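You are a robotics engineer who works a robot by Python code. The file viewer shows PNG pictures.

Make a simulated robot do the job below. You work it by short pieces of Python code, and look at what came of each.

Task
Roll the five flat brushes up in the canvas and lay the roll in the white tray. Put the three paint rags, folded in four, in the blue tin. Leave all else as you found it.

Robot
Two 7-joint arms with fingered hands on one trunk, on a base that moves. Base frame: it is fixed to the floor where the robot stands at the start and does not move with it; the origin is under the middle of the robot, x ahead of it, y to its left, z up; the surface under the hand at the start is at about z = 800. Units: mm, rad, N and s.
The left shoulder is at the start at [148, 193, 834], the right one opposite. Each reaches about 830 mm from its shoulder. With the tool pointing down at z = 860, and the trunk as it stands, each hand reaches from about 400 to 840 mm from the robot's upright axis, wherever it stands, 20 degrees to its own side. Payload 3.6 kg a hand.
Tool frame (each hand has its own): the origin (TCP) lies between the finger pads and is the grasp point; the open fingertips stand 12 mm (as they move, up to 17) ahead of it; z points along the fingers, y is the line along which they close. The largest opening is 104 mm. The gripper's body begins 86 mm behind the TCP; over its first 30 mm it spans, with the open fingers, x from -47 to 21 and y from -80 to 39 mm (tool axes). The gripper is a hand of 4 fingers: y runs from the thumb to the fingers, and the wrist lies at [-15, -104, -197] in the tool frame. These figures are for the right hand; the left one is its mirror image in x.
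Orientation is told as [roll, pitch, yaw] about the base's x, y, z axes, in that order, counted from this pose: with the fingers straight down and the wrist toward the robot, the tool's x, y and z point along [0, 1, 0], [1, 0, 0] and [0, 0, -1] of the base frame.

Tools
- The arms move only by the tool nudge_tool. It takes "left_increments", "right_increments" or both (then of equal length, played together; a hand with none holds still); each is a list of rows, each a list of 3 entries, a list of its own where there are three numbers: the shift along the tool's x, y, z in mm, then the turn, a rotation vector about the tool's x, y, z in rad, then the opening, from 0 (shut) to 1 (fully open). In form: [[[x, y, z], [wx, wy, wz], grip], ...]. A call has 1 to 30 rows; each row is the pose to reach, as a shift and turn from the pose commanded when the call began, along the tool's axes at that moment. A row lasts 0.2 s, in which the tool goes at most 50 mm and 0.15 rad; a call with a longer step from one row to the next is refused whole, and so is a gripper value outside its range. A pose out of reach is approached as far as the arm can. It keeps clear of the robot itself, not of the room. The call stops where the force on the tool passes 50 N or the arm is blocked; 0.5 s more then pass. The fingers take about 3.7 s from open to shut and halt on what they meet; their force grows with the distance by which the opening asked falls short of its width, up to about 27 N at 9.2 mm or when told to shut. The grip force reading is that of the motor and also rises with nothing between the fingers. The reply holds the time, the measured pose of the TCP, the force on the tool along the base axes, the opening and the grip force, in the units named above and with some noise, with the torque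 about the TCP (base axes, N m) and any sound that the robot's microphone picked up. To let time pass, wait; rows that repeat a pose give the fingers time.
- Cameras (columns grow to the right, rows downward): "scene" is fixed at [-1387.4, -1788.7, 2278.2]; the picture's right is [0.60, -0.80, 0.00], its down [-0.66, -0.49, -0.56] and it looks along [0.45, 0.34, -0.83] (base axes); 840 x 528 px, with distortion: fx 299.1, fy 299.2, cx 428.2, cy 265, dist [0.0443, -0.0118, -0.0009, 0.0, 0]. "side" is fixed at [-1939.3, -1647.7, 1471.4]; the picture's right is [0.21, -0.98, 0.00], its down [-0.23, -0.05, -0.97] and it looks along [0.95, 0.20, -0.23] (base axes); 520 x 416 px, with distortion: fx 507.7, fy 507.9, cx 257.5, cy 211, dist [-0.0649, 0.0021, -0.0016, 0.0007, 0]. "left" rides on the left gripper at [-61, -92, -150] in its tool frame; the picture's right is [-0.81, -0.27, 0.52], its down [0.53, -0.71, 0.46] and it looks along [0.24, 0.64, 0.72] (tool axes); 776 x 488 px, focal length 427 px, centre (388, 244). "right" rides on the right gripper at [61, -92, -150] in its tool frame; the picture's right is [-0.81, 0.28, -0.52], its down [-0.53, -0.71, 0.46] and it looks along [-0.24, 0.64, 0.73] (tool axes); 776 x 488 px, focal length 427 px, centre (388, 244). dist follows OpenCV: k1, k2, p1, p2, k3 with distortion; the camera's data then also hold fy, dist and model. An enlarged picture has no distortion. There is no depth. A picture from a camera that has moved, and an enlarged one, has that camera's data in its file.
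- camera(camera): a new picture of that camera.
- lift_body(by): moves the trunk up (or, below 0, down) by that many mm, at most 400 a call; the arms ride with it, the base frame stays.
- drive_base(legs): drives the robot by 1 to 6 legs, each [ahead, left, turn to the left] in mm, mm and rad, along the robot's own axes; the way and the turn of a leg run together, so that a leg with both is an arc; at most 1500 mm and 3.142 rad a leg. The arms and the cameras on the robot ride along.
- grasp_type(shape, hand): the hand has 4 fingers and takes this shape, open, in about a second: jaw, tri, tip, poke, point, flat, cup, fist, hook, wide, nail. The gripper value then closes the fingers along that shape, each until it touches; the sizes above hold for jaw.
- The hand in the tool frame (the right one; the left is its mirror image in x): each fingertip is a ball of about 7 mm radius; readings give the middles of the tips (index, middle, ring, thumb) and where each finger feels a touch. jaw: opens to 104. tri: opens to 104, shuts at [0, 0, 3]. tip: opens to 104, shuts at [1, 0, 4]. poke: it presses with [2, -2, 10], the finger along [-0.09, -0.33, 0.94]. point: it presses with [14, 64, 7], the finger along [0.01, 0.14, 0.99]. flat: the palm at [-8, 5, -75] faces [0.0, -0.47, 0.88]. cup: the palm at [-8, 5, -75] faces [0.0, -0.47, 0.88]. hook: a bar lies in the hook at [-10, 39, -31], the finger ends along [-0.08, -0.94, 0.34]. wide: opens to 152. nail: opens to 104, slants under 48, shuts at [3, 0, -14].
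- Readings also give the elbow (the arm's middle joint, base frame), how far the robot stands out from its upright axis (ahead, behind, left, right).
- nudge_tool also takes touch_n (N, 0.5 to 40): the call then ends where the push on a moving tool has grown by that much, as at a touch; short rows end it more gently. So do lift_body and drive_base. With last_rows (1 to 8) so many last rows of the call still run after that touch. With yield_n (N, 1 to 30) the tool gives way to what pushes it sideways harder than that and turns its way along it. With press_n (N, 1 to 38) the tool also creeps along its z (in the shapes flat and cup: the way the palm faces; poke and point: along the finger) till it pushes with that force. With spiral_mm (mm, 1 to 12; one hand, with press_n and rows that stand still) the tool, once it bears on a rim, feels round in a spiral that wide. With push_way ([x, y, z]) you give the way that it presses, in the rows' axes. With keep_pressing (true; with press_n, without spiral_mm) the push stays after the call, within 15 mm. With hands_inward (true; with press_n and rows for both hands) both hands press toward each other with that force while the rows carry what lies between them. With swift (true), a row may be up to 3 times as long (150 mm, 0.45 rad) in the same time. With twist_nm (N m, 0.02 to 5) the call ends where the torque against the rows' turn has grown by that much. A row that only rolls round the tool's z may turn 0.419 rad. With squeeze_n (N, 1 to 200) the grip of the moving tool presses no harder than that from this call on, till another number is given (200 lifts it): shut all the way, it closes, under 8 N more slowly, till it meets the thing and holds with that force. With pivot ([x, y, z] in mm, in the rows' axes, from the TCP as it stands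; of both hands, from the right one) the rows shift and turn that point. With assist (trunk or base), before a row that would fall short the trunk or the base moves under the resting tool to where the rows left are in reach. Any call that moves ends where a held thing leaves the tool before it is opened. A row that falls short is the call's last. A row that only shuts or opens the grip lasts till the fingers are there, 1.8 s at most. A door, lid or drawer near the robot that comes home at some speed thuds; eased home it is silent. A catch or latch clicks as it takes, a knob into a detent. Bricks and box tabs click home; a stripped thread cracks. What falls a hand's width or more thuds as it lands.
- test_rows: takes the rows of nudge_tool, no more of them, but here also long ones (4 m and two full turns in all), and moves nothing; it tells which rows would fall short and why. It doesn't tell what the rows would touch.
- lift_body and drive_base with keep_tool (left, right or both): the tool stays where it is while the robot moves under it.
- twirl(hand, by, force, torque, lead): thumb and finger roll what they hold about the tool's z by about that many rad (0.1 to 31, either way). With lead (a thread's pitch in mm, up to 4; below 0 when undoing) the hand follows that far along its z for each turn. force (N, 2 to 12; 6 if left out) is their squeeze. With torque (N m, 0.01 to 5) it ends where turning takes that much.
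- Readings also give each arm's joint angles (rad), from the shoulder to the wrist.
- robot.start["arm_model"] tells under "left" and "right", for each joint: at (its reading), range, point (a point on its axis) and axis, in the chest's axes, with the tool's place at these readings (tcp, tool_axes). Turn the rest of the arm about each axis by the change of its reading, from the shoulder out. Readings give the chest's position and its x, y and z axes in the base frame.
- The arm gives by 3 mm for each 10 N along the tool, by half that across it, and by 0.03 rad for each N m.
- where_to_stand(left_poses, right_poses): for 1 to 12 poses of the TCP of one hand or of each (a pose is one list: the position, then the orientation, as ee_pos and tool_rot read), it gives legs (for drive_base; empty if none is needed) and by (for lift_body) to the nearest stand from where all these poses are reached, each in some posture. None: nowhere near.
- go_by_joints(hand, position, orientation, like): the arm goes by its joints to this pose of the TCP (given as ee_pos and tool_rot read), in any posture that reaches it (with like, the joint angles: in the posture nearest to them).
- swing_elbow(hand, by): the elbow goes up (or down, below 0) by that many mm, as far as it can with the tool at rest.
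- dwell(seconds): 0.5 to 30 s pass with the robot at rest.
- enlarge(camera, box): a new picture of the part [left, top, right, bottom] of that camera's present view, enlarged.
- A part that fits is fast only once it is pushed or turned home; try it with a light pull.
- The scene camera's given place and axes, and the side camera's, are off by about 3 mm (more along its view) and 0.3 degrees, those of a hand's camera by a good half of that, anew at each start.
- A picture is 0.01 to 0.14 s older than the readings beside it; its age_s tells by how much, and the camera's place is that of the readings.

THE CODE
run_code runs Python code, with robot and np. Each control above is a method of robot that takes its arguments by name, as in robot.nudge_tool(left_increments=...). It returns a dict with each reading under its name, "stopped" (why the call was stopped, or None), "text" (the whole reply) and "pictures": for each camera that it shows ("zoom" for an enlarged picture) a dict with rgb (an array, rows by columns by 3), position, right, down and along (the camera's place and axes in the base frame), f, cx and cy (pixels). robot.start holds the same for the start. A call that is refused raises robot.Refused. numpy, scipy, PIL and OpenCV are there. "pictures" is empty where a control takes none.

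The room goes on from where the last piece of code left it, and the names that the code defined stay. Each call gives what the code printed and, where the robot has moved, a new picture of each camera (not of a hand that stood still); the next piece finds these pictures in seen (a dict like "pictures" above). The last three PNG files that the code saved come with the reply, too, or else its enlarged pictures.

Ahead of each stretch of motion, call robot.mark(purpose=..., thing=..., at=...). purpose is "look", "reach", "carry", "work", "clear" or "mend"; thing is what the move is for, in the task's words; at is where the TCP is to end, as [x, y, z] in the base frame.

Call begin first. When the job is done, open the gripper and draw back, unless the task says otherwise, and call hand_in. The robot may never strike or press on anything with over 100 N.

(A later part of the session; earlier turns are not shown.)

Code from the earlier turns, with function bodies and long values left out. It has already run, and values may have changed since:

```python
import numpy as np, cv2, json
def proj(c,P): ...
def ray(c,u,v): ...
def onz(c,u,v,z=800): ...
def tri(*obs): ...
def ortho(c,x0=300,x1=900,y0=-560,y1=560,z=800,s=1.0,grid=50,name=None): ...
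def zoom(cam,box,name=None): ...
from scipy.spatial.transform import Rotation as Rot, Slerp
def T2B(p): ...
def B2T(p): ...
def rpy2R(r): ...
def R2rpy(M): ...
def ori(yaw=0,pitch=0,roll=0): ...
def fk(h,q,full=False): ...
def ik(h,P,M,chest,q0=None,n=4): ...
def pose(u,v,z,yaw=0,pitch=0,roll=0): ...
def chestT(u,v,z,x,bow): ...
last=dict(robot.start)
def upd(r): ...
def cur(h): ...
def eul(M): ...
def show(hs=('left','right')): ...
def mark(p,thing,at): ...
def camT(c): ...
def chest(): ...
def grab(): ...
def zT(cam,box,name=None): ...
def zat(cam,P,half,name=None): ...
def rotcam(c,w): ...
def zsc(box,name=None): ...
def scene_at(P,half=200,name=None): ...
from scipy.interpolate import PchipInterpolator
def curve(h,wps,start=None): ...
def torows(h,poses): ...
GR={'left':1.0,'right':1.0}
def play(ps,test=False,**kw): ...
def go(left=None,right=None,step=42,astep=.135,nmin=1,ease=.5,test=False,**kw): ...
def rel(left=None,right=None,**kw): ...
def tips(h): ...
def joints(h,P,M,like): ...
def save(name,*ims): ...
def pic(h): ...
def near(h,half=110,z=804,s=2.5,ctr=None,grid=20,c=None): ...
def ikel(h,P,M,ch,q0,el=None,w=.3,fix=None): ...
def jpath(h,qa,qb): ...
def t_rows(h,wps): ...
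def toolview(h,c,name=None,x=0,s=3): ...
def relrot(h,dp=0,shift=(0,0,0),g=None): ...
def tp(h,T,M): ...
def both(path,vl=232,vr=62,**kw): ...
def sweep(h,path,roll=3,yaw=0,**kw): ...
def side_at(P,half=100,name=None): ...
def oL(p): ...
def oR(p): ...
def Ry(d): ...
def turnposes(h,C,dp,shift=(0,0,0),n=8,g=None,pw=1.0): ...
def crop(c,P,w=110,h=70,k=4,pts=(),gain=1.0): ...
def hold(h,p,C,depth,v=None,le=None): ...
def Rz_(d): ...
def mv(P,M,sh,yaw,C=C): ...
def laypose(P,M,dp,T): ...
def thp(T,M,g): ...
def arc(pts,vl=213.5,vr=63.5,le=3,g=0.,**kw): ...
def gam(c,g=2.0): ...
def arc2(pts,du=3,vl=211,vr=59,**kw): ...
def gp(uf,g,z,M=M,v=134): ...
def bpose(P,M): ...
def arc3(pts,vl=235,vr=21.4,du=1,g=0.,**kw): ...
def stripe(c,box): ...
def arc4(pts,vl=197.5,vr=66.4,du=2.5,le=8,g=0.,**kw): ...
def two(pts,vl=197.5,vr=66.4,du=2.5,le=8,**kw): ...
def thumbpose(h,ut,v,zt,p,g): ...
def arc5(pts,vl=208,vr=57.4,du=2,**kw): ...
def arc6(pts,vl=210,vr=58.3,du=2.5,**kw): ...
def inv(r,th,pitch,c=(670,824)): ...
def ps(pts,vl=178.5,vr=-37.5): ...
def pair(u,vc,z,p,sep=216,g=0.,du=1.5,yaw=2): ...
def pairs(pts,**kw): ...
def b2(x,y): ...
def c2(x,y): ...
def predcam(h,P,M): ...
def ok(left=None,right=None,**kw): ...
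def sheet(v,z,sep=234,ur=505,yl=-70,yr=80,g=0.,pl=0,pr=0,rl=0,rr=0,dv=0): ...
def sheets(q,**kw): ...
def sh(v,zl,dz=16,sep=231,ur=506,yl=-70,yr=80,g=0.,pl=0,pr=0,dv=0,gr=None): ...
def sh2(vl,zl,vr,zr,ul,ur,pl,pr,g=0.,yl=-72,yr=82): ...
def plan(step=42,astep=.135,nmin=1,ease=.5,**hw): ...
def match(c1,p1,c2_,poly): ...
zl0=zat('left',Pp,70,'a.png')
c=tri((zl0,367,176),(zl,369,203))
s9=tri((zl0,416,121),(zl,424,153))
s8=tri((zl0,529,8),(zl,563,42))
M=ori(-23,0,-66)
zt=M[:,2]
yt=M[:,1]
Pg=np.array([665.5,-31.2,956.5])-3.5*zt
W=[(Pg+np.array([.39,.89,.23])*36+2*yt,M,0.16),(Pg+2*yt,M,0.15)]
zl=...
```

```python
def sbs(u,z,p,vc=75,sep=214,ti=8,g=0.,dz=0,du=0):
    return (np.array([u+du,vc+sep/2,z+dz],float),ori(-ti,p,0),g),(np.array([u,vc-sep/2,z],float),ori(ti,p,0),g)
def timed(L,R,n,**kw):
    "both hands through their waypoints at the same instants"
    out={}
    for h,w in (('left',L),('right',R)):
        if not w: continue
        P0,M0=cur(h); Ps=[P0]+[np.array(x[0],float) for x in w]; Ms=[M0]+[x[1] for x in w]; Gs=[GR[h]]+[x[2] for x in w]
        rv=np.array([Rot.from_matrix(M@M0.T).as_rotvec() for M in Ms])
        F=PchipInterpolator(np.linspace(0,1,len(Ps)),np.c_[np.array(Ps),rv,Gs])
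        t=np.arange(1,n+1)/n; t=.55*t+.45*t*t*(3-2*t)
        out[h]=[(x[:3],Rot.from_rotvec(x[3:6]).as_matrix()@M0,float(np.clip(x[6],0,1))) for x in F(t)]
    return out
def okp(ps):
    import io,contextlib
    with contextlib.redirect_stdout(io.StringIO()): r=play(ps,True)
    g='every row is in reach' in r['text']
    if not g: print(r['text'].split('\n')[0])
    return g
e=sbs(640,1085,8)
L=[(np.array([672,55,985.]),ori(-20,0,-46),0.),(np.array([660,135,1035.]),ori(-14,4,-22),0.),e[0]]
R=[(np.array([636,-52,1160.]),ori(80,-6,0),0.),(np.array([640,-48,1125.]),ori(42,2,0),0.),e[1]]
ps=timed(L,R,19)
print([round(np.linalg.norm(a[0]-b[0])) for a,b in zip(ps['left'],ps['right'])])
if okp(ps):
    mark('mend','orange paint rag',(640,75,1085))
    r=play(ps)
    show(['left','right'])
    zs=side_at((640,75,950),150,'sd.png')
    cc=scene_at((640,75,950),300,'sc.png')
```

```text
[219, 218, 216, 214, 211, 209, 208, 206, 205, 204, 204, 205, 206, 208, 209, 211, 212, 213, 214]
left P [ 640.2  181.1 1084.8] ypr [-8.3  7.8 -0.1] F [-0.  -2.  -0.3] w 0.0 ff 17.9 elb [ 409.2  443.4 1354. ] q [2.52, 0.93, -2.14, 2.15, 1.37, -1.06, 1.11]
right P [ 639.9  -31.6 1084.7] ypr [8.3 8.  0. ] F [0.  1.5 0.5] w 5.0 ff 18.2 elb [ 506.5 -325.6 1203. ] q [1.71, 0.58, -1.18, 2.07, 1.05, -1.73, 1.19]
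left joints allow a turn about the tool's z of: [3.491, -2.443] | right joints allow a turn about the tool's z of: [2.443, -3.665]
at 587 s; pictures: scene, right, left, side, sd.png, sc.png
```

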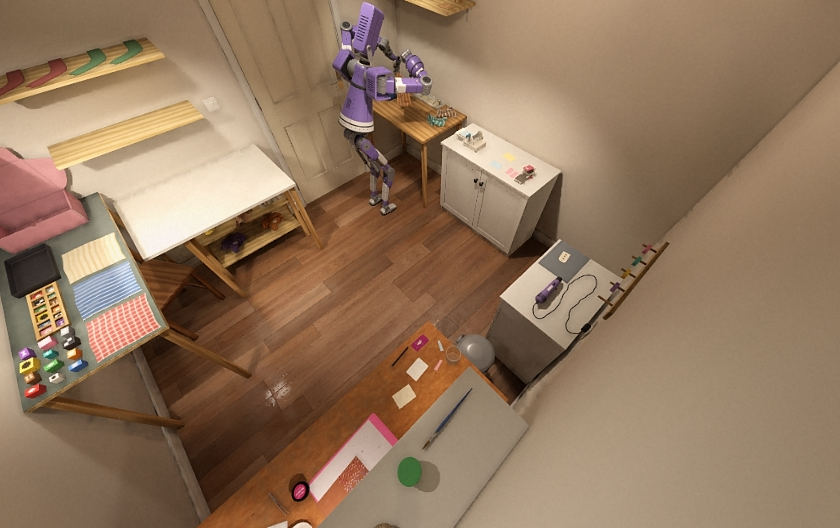

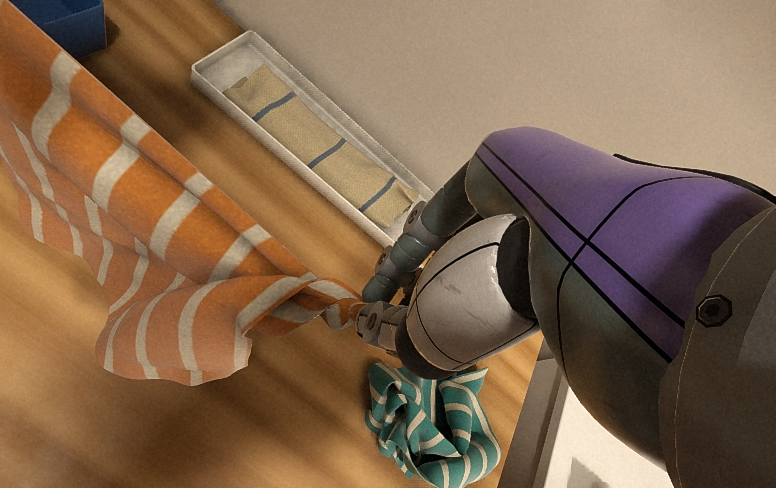

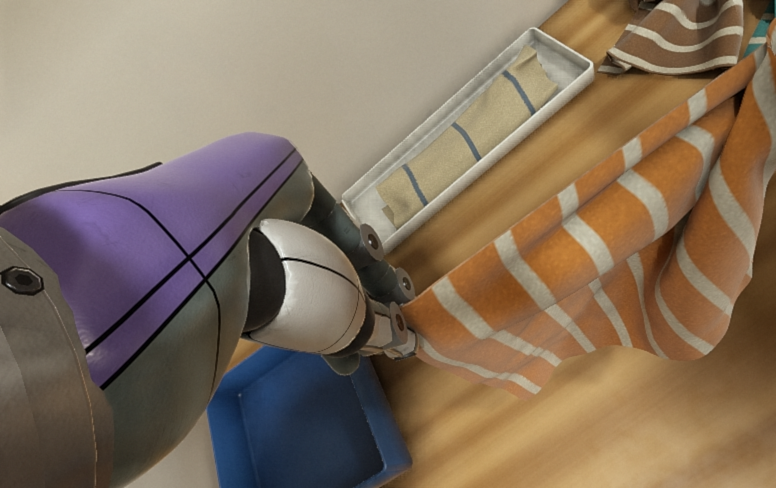

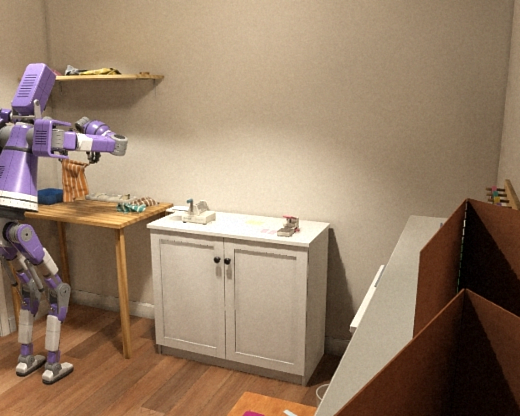

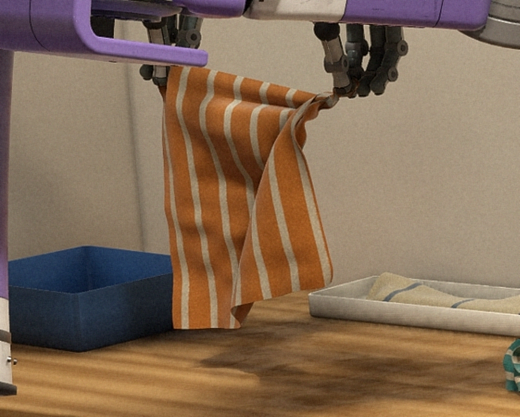

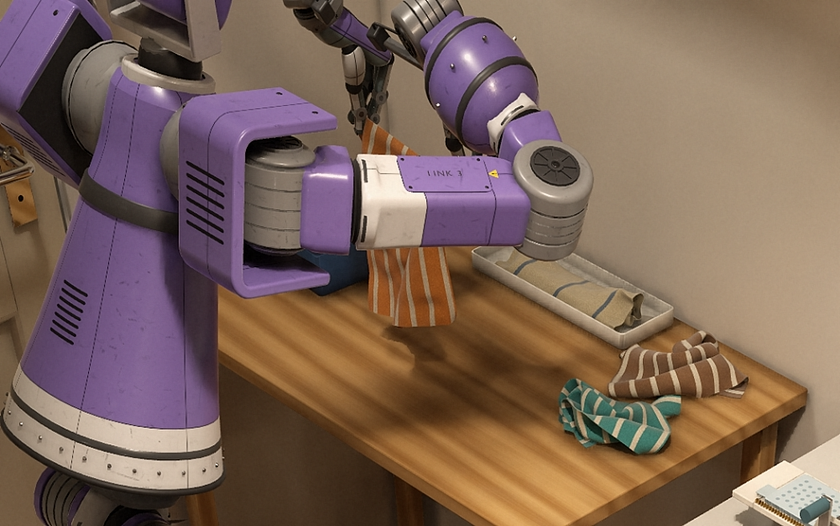

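```python
L=[(np.array([652,160,1125.]),ori(-8,2,0),0.),(np.array([664,135,1158.]),ori(-8,-4,4),0.),(np.array([672,115,1175.]),ori(-8,-8,8),0.)]
R=[(np.array([648,-30,1050.]),ori(10,4,20),0.),(np.array([660,0,1003.]),ori(10,2,42),0.),(np.array([668,45,975.]),ori(10,0,60),0.)]
ps=timed(L,R,14)
print([round(np.linalg.norm(a[0]-b[0])) for a,b in zip(ps['left'],ps['right'])])
if okp(ps):
    mark('mend','orange paint rag',(668,45,975))
    r=play(ps)
    r=rel(right=[((0,0,0),0.2),((0,-12,3),0.2),((0,-35,6),0.2),((0,-60,8),0.2),((0,-68,8),0.2)])
    show(['left','right'])
    zs=side_at((670,75,990),150,'sd.png')
    cc=scene_at((670,75,990),300,'sc.png')
```

```text
[210, 208, 205, 204, 204, 204, 204, 204, 206, 207, 209, 210, 211, 212]
left P [ 672.4  115.8 1174.1] ypr [-7.9 -7.9  7.9] F [ 0.   0.  -0.5] w 0.0 ff 17.9 elb [ 433.3  383.8 1412. ] q [2.64, 0.68, -2.03, 2.15, 1.24, -1.2, 1.36]
right P [667.4 -23.9 983.3] ypr [ 9.7  0.2 59.9] F [ 1.9 -3.1  0.1] w 20.2 ff 0.0 elb [ 379.3 -408.7 1094. ] q [1.02, 0.9, -1.0, 1.86, 1.51, -0.43, 0.71]
right joints allow a turn about the tool's z of: [2.967, 0.0]
at 595 s; pictures: scene, right, left, side, sd.png, sc.png
```

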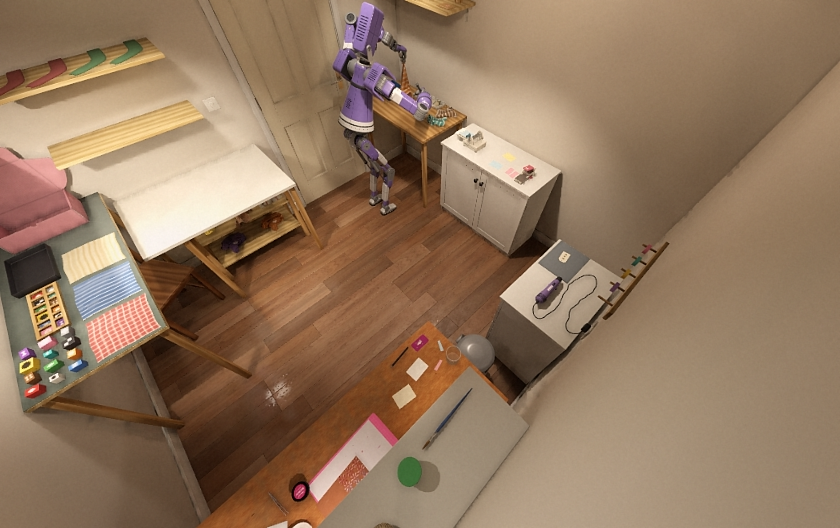

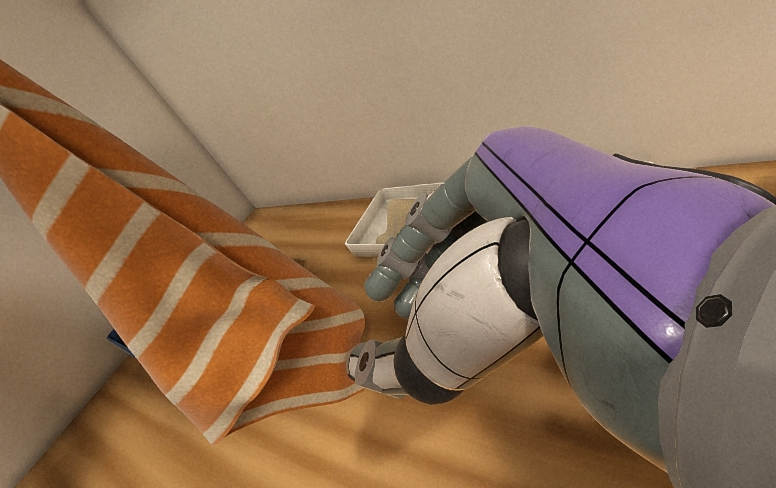

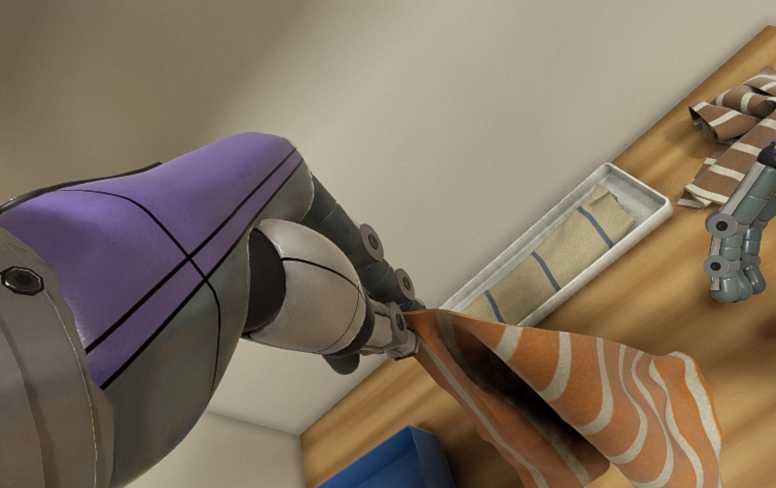

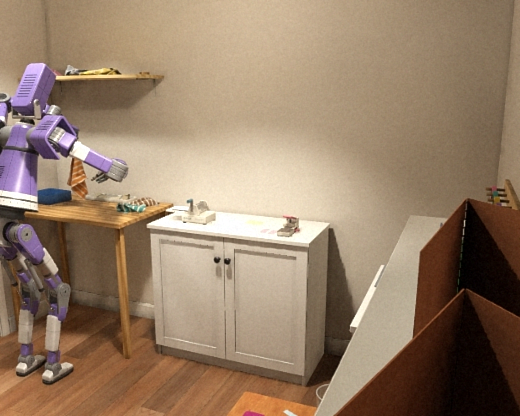

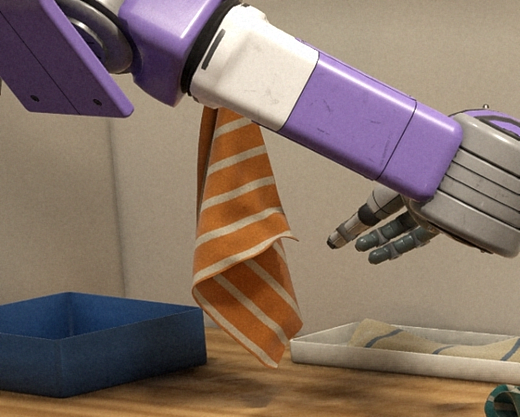

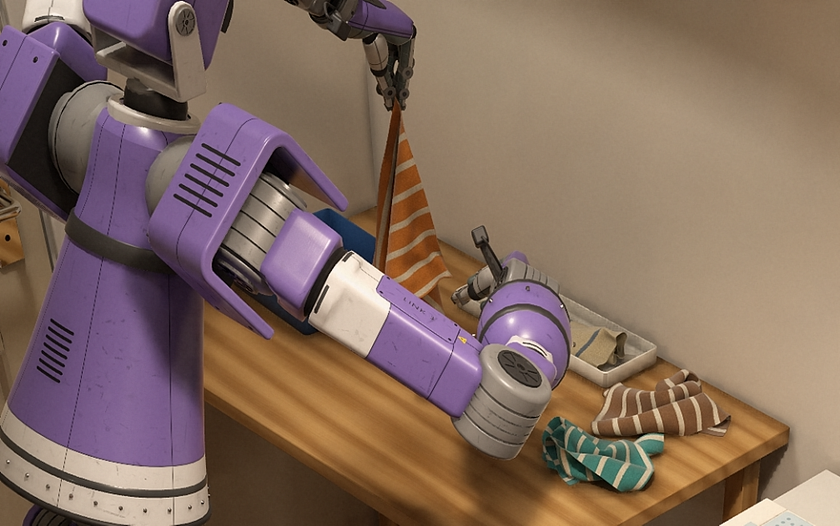

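```python
cr=pic('right')
zr=zat('right',(665,45,955),60,'a.png')
zs2=side_at((665,45,955),40)
save('c.png',cv2.resize(zs2['rgb'][130:290,160:360],None,fx=4,fy=4,interpolation=cv2.INTER_CUBIC))
print(tri((cr,315,306),(zs,298,239),(cc,450,274)))
print(tri((cr,213,444),(zs,193,290)))
```

```text
(array([684. ,  42.7, 972.9]), [np.float64(4.7187926165840635), np.float64(7.5694858811529215), np.float64(7.900532025832382)])
(array([602.4, 105.6, 931.2]), [np.float64(4.015168007845513), np.float64(4.015168007845576)])
at 598 s; pictures: a.png, c.png
```

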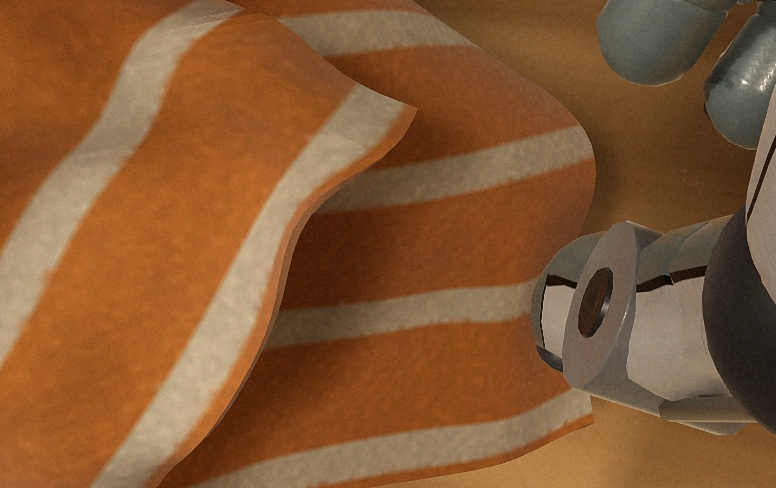

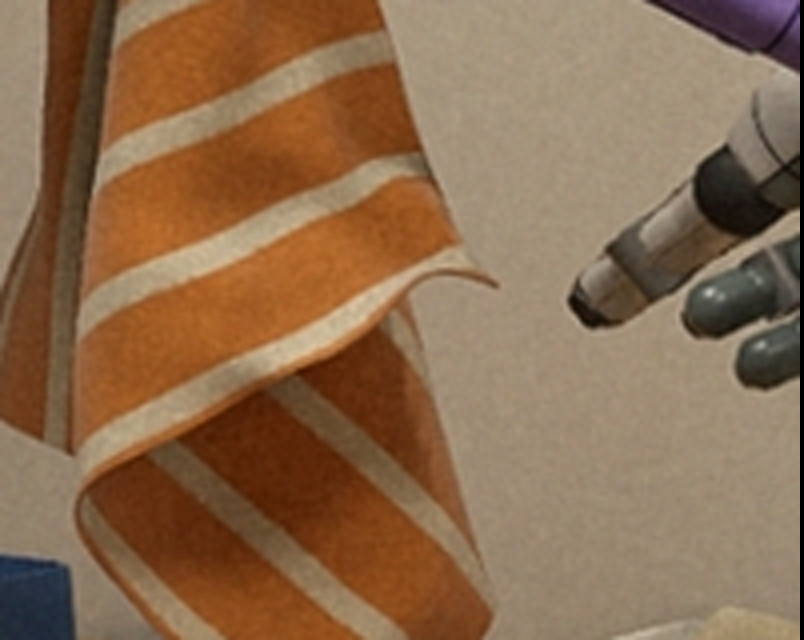

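```python
def cz(x,y): return (zs2,160+x/4,130+y/4)
tip=tri((zr,417,108),cz(498,287)); print('tip',tip)
print('s2 end',tri((zr,230,3),cz(426,165)))
poly=[(160+x/4,130+y/4) for x,y in [(498,287),(470,275),(440,273),(410,283),(390,310),(350,340),(280,375),(180,435),(85,490)]]
for p in [(385,160),(340,185),(305,220),(285,280),(262,350),(215,430)]: print(p,match(zr,p,zs2,poly))
poly=[(160+x/4,130+y/4) for x,y in [(498,287),(475,265),(457,240),(430,175),(385,20)]]
for p in [(357,83),(320,55),(270,15)]: print('B',p,match(zr,p,zs2,poly))
```

```text
tip (array([677.8,  33.1, 974.8]), [np.float64(0.26132911443737505), np.float64(0.2613291144375143)])
s2 end (array([ 674. ,   47.5, 1003. ]), [np.float64(1.005361946407106), np.float64(1.0053619464072971)])
(385, 160) (array([666.5,  27.9, 978.7]), np.float64(0.0))
(340, 185) (array([660.4,  30.5, 981. ]), np.float64(0.0))
(305, 220) (array([654.2,  32.5, 981.3]), np.float64(0.0))
(285, 280) (array([645. ,  27.8, 982.2]), np.float64(0.0))
(262, 350) (array([638.3,  35.2, 973.4]), np.float64(0.0))
(215, 430) (array([628.4,  42.7, 966.8]), np.float64(0.0))
B (357, 83) (array([676.9,  39.9, 981.2]), np.float64(0.0))
B (320, 55) (array([677.9,  44.8, 986.1]), np.float64(0.0))
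B (270, 15) (array([678.2,  48.7, 994.7]), np.float64(0.1))
at 598 s; pictures: none, as the robot has not moved
```

```python
Pc=np.array([666,39.5,985.])
for y,p,ro in [(80,20,55),(70,20,55),(62,18,55),(70,25,45),(55,15,58)]:
    M=ori(y,p,ro); Pg=Pc-3.5*M[:,2]; a=np.array([.8,-.45,-.35])
    W=[(np.array([700,-25,975.]),ori((y+10)/2,p/2,58),0.2),(Pg+a*34,M,0.19),(Pg,M,0.18)]
    print((y,p,ro),'z',M[:,2].round(2),'y',M[:,1].round(2),'x',M[:,0].round(2),'wrist',(Pg+M@np.array([-15,-104,-197])).round(0),ok(right=W,step=16))
```

```text
right hand would fall short: row 12, 13, 14, 15, 16, 17, 18 (row 12: the arm is stretched; short by 10.0 mm and 0.14 rad; the last pose is in reach with the trunk moved by -50.0 mm; with assist the robot looks for a place from which the rows are in reach)
(80, 20, 55) z [-0.8 -0.1 -0.5] y [ 0.2  0.9 -0.3] x [-0.5  0.4  0.8] wrist [ 825.  -52. 1117.] False
right hand would fall short: row 11, 12, 13, 14, 15 (row 11: the arm is stretched; short by 3.0 mm and 0.035 rad; another posture of the arm reaches the last pose; with assist the robot looks for a place from which the rows are in reach)
(70, 20, 55) z [-0.8  0.1 -0.5] y [ 0.3  0.9 -0.3] x [-0.4  0.5  0.8] wrist [ 807.  -78. 1117.] False
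(62, 18, 55) z [-0.8  0.2 -0.6] y [ 0.5  0.8 -0.3] x [-0.4  0.5  0.8] wrist [ 787. -101. 1115.] True
right hand would fall short: row 14, 15, 16 (row 14: the arm is stretched; short by 8.0 mm and 0.052 rad; another posture of the arm reaches the last pose; with assist the robot looks for a place from which the rows are in reach)
(70, 25, 45) z [-0.8 -0.  -0.6] y [ 0.3  0.8 -0.4] x [-0.6  0.5  0.6] wrist [ 796.  -49. 1148.] False
(55, 15, 58) z [-0.8  0.4 -0.5] y [ 0.6  0.8 -0.3] x [-0.3  0.5  0.8] wrist [ 768. -125. 1102.] True
at 598 s; pictures: scene, side
```

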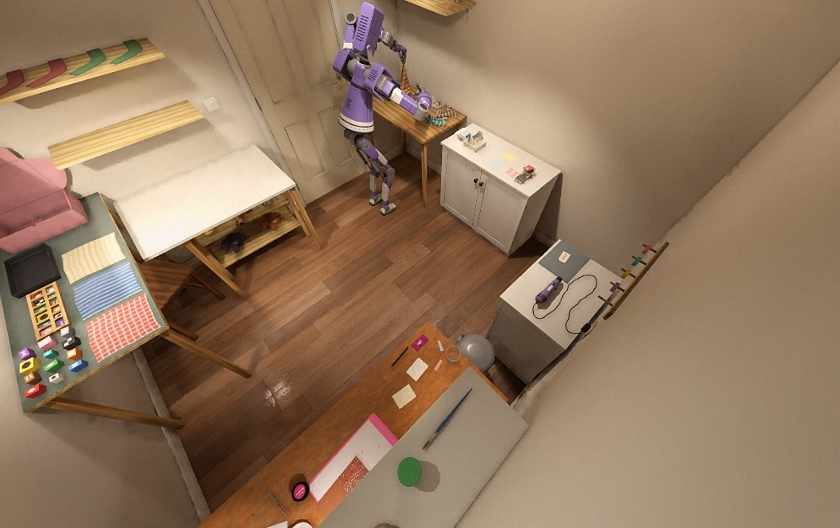

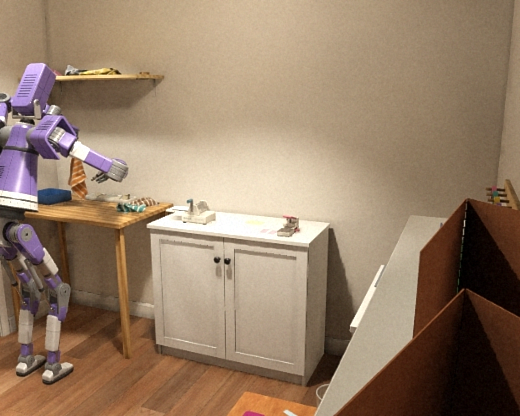

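```python
y,p,ro=62,18,55
M=ori(y,p,ro); Pg=Pc-3.5*M[:,2]
W=[(np.array([700,-25,975.]),ori((y+10)/2,p/2,58),0.2),(Pg+a*34,M,0.19),(Pg,M,0.18)]
mark('reach','orange paint rag',Pg)
r=go(right=W,step=16)
zr=zat('right',Pg,60,'a.png')
r=rel(right=[((0,0,0),0.),((0,0,0),0.)])
show(['left','right']); print(last['right_fingertips'])
zr=zat('right',Pg,60,'b.png')
```

```text
left P [ 672.4  115.6 1174.2] ypr [-7.9 -7.9  7.9] F [ 0.3 -0.3 -0.4] w 0.0 ff 18.4 elb [ 433.3  383.8 1411. ] q [2.64, 0.68, -2.03, 2.15, 1.24, -1.2, 1.36]
right P [669.1  38.7 987.1] ypr [62.3 17.7 55. ] F [ 1.  -2.   0.3] w 0.0 ff 17.9 elb [ 524.6 -218.6 1141. ] q [1.52, 0.22, -1.14, 0.8, 1.97, -1.54, -0.14]
left_mean force: [0.11, -0.29, -0.4] | right_mean force: [0.61, -1.98, 0.22] | right joints allow a turn about the tool's z of: [1.571, -0.349]
[[8.7, 2.7, 4.2], [-11.1, 2.2, 4.9], [-27.9, 0.2, 0.1], [0.6, -5.1, 3.6]]
at 604 s; pictures: scene, right, side, a.png, b.png
```

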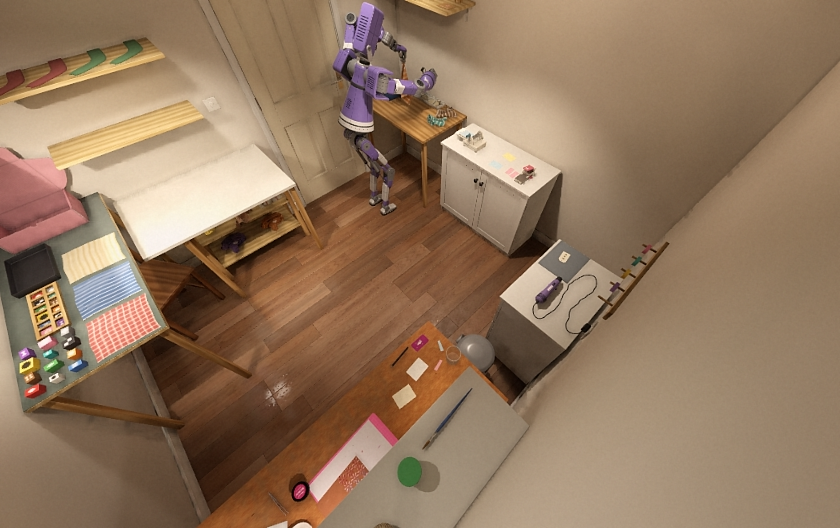

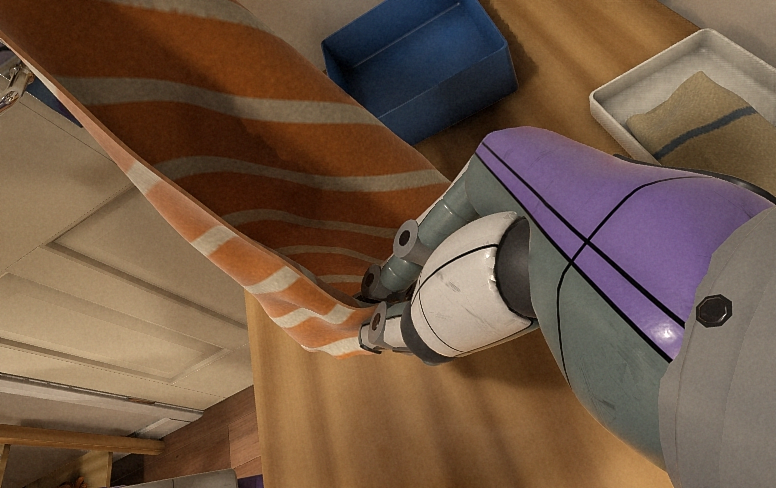

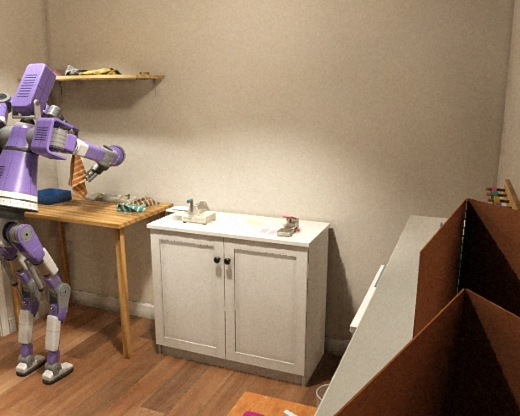

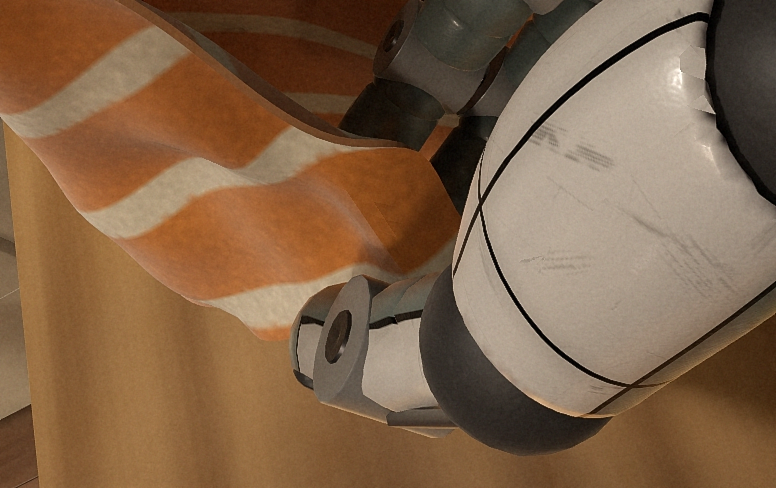

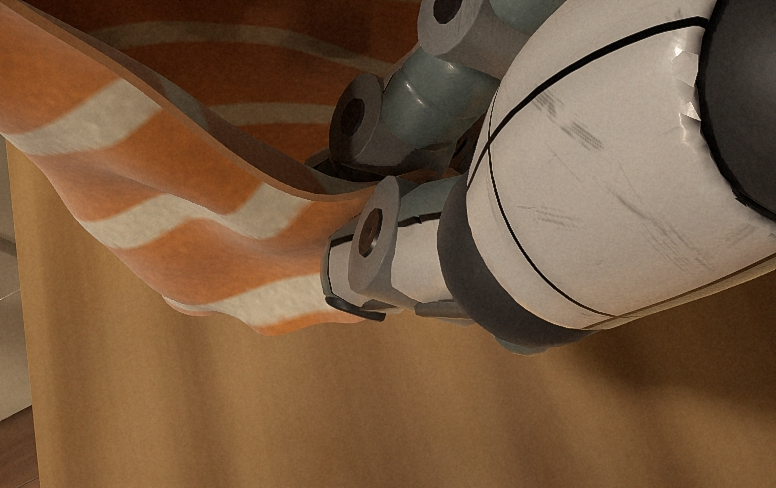

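```python
e=sbs(640,1085,8,sep=208)
L=[(np.array([664,135,1160.]),ori(-8,-3,5),0.),(np.array([652,162,1125.]),ori(-8,3,2),0.),e[0]]
R=[(np.array([664,0,1010.]),ori(42,14,40),0.),(np.array([652,-22,1045.]),ori(22,10,20),0.),e[1]]
ps=timed(L,R,14)
print([round(np.linalg.norm(a[0]-b[0])) for a,b in zip(ps['left'],ps['right'])])
if okp(ps):
    mark('work','orange paint rag',(640,75,1085))
    r=play(ps)
    show(['left','right'])
    zs=side_at((640,75,950),150,'sd.png')
    cc=scene_at((640,75,950),300,'sc.png')
```

```text
[203, 203, 203, 202, 202, 201, 201, 201, 201, 201, 203, 204, 206, 208]
left P [ 639.7  179.1 1085.6] ypr [-8.   7.8  0.2] F [ 0.5 -0.3  0. ] w 0.0 ff 18.2 elb [ 410.7  440.7 1356. ] q [2.52, 0.92, -2.14, 2.15, 1.37, -1.07, 1.12]
right P [ 639.9  -28.5 1085.4] ypr [ 8.   8.1 -0.1] F [-0.  -0.3 -0.3] w 0.0 ff 18.2 elb [ 506.4 -330.7 1237. ] q [1.84, 0.6, -1.33, 2.06, 1.12, -1.63, 1.25]
left joints allow a turn about the tool's z of: [3.491, -2.443] | right joints allow a turn about the tool's z of: [2.443, -3.665]
at 608 s; pictures: scene, right, left, side, sd.png, sc.png
```

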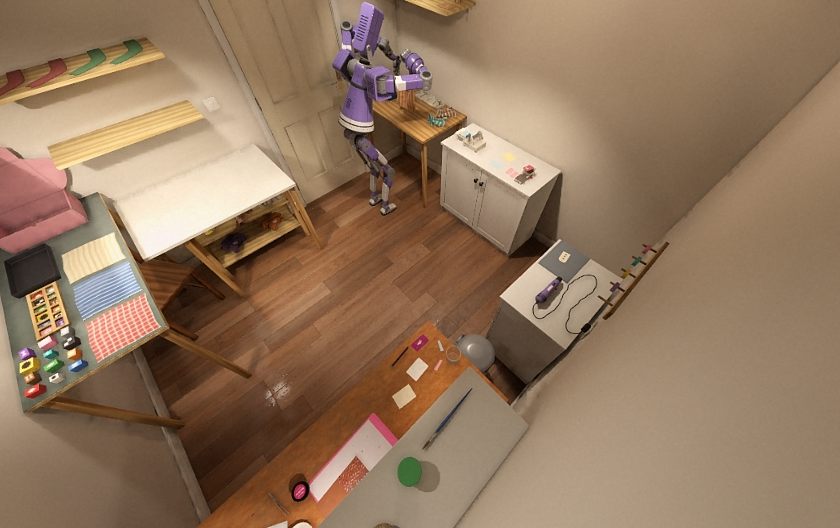

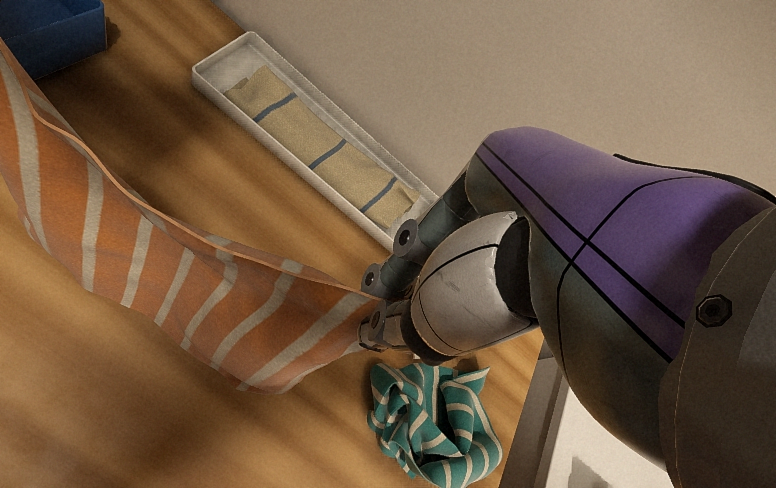

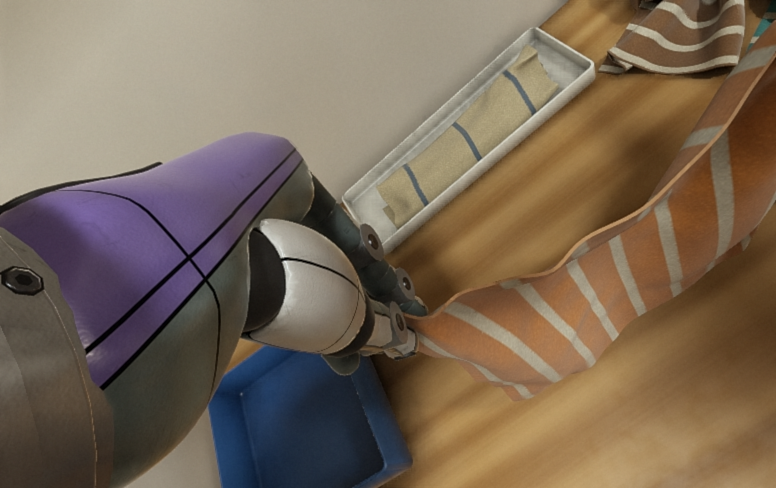

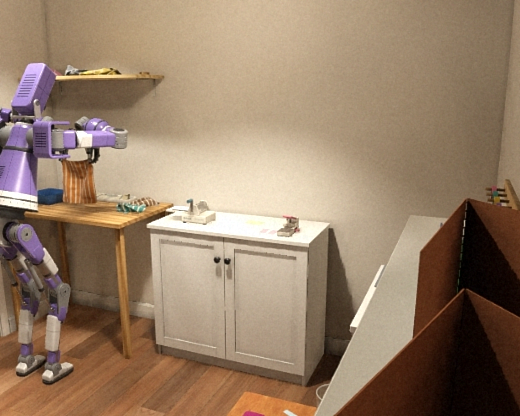

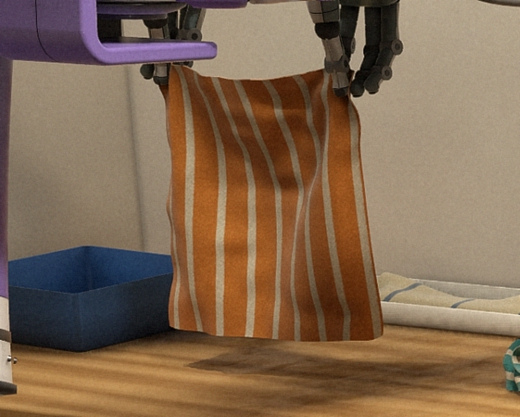

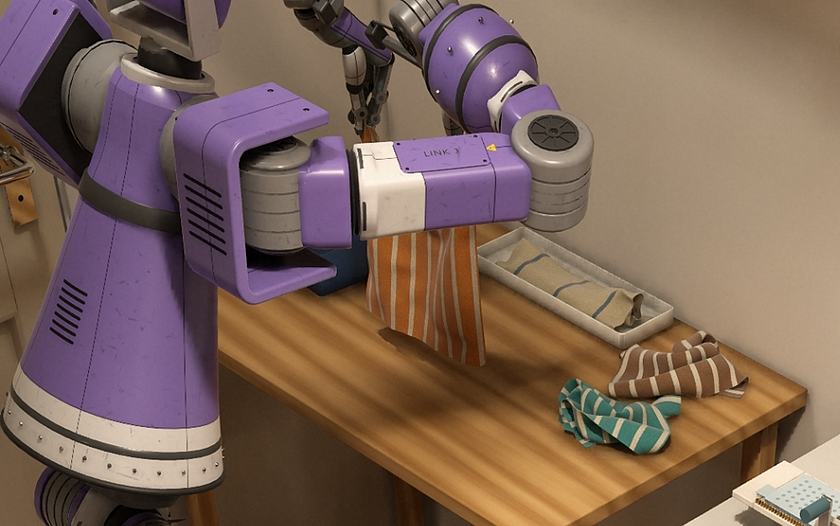

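```python
print(tri((zs,168,328),(cc,367,311)), tri((zs,382,335),(cc,486,366)))
cl=pic('left'); cr=pic('right')
print('L top edge',tri((cl,428,318),(zs,176,64)),'R top',tri((cr,378,298),(zs,325,69)))
print('mid top',match(cl,(658,197),cr,[(40,118),(90,150),(115,180),(160,222),(215,243)]))
```

```text
(array([618.4, 184.3, 843.2]), [np.float64(1.9311994045477583), np.float64(1.9311994045479974)]) (array([634.9, -55.3, 852.8]), [np.float64(1.431143110648743), np.float64(1.4311431106484853)])
L top edge (array([ 629.9,  161.4, 1095.7]), [np.float64(2.5549895546795476), np.float64(2.5549895546794956)]) R top (array([ 637.8,  -13.5, 1100.8]), [np.float64(3.3983408364391607), np.float64(3.3983408364390777)])
mid top (array([ 620.3,   67.3, 1072.2]), np.float64(1.3))
at 608 s; pictures: none, as the robot has not moved
```

```python
def S(u,zl,p,sep=224,dz=9,vc=88): return sbs(u,zl-dz,p,vc=vc,sep=sep,dz=dz)
q=[S(600,1062,14,222,6,84),S(612,1038,13),S(660,1003,10),S(718,960,6),S(756,928,3),S(768,920,2)]
if ok([a for a,b in q],[b for a,b in q],step=22):
    mark('work','orange paint rag',(768,88,915))
    r=sheets(q,step=22)
    show(['left','right'])
    zs=side_at((680,88,850),110,'sd.png')
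    cc=scene_at((680,88,850),260,'sc.png')
```

```text
left P [767.2 200.5 918.7] ypr [-7.8  2.3  0.1] F [ 0.2 -0.5  0. ] w 0.0 ff 18.5 elb [ 480.8  396.5 1256. ] q [2.0, 0.73, -2.13, 1.6, 1.02, -0.68, 1.1]
right P [768.  -23.8 911.1] ypr [8.  2.2 0.3] F [-0.1 -0.4  0. ] w 0.0 ff 17.9 elb [ 509.9 -288.4 1152. ] q [1.57, 0.45, -1.51, 1.5, 0.74, -1.12, 1.07]
left joints allow a turn about the tool's z of: [0.175, -2.094] | right joints allow a turn about the tool's z of: [1.571, -1.571]
at 612 s; pictures: scene, right, left, side, sd.png, sc.png
```

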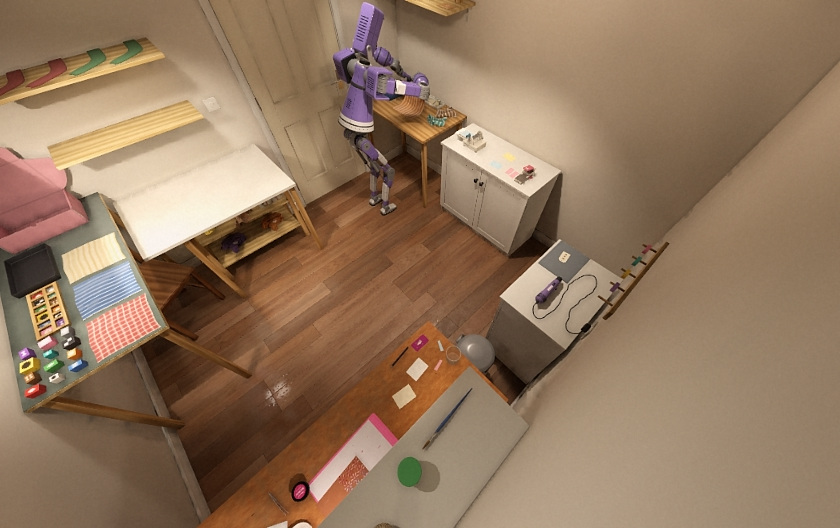

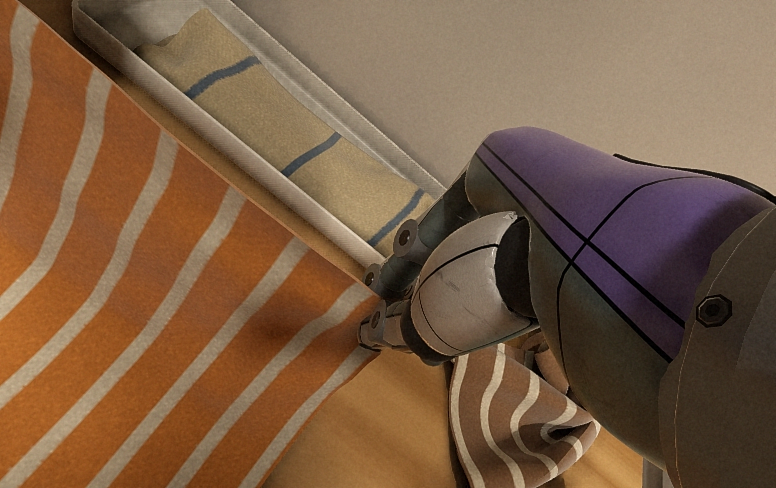

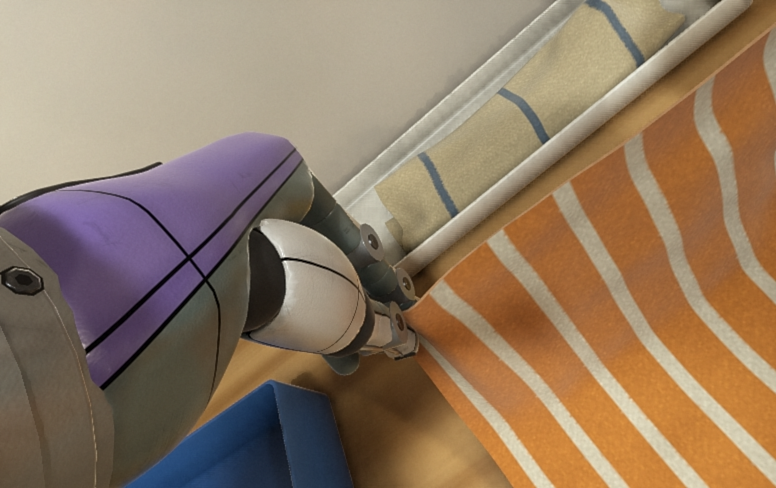

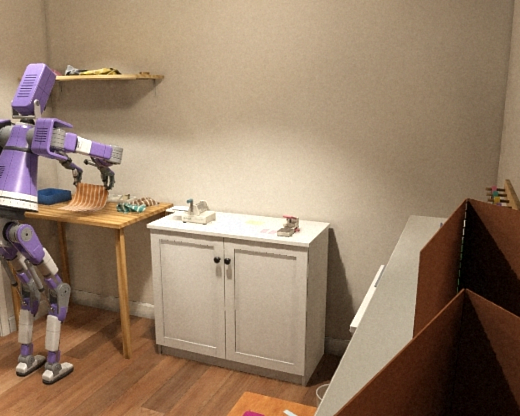

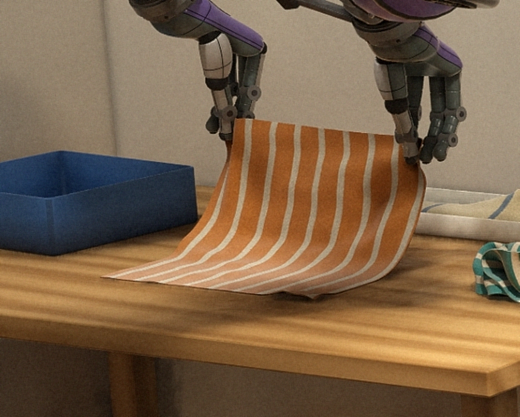

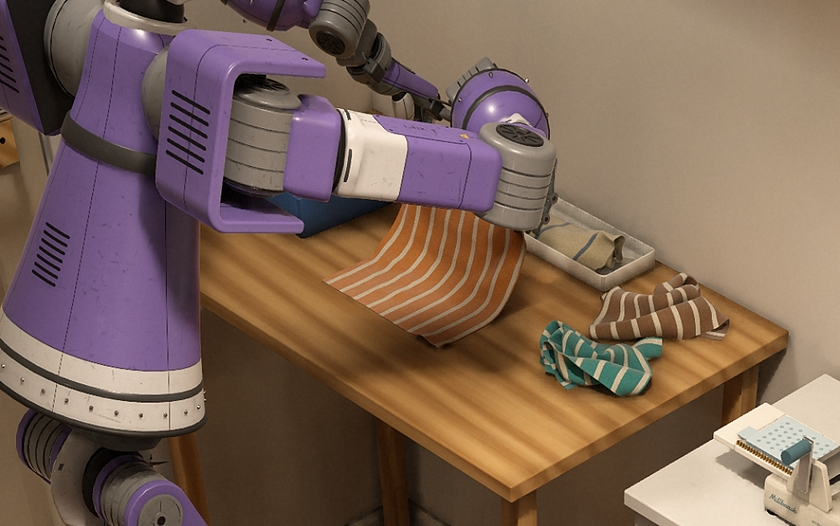

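```python
HL=tri((zs,100,277),(cc,323,281)); HR=tri((zs,315,299),(cc,437,347)); print(HL,HR)
print(onz(cc,323,281,802),onz(cc,437,347,802))
save('o.png',ortho(cc,560,800,-80,260,z=802,s=3,grid=20))
```

```text
(array([589. , 212.2, 802.8]), [np.float64(1.819205505301565), np.float64(1.8192055053011953)]) (array([595.9, -35.8, 802.8]), [np.float64(1.1128981282193648), np.float64(1.1128981282197414)])
[590.1 210.9 802. ] [596.7 -33.3 802. ]
at 612 s; pictures: o.png
```

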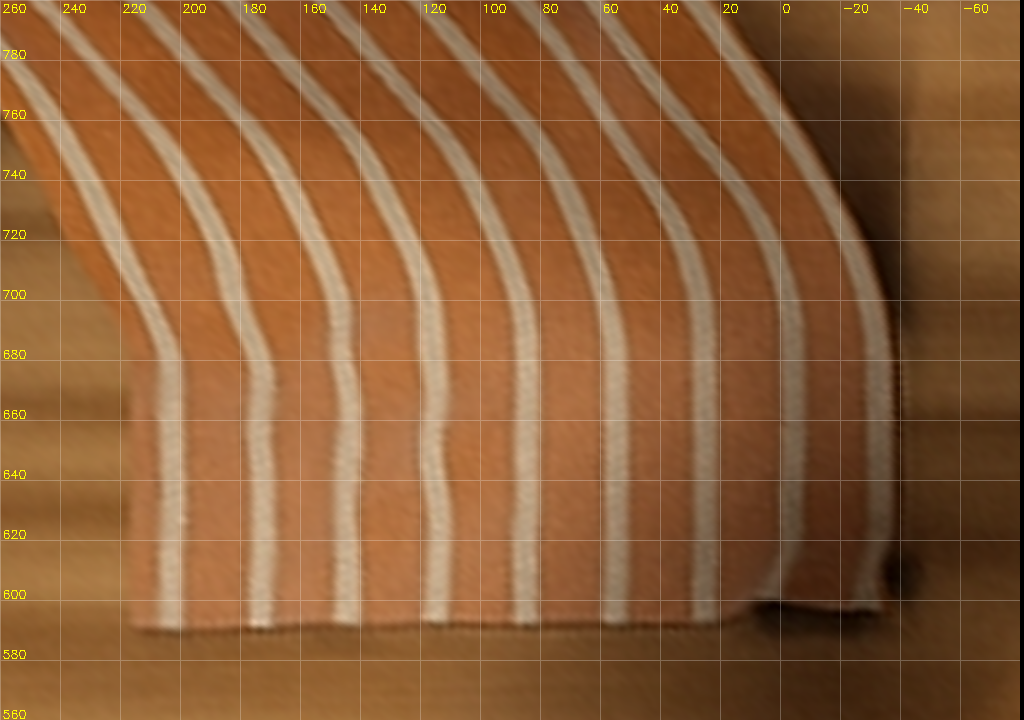

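```python
def F(u,z,p,g=0.): return sbs(u+1.5,z,p,vc=89,sep=224,g=g,du=-3)
q=[F(728,916,-4),F(690,888,-14),F(650,849,-26),F(622,823,-35),F(614,817,-38)]
if ok([a for a,b in q],[b for a,b in q],step=18):
    mark('work','orange paint rag',(614,89,817))
    r=sheets(q,step=18)
    show(['left','right'])
    zs=side_at((660,88,820),110,'sd.png')
    cl=pic('left'); cr=pic('right')
    save('o.png',ortho(cl,560,760,-60,240,z=805,s=2.6,grid=20),ortho(cr,560,760,-60,240,z=805,s=2.6,grid=20))
```

```text
left P [612.3 201.  817.3] ypr [ -7.8 -37.8  -0.3] F [ 0.4 -0.4 -0.7] w 0.0 ff 17.8 elb [ 370.5  449.6 1108. ] q [1.19, 0.97, -2.02, 1.94, -0.93, -1.2, 2.21]
right P [615.7 -23.  816.9] ypr [  8.  -38.2  -0.4] F [ 2.5 -0.2  0.3] w 0.0 ff 18.5 elb [ 399.9 -326.7 1029. ] q [1.02, 0.59, -1.8, 1.87, -0.79, -1.36, 1.88]
left joints allow a turn about the tool's z of: [1.745, -3.665] | right joints allow a turn about the tool's z of: [2.618, -1.92]
at 615 s; pictures: scene, right, left, side, sd.png, o.png
```

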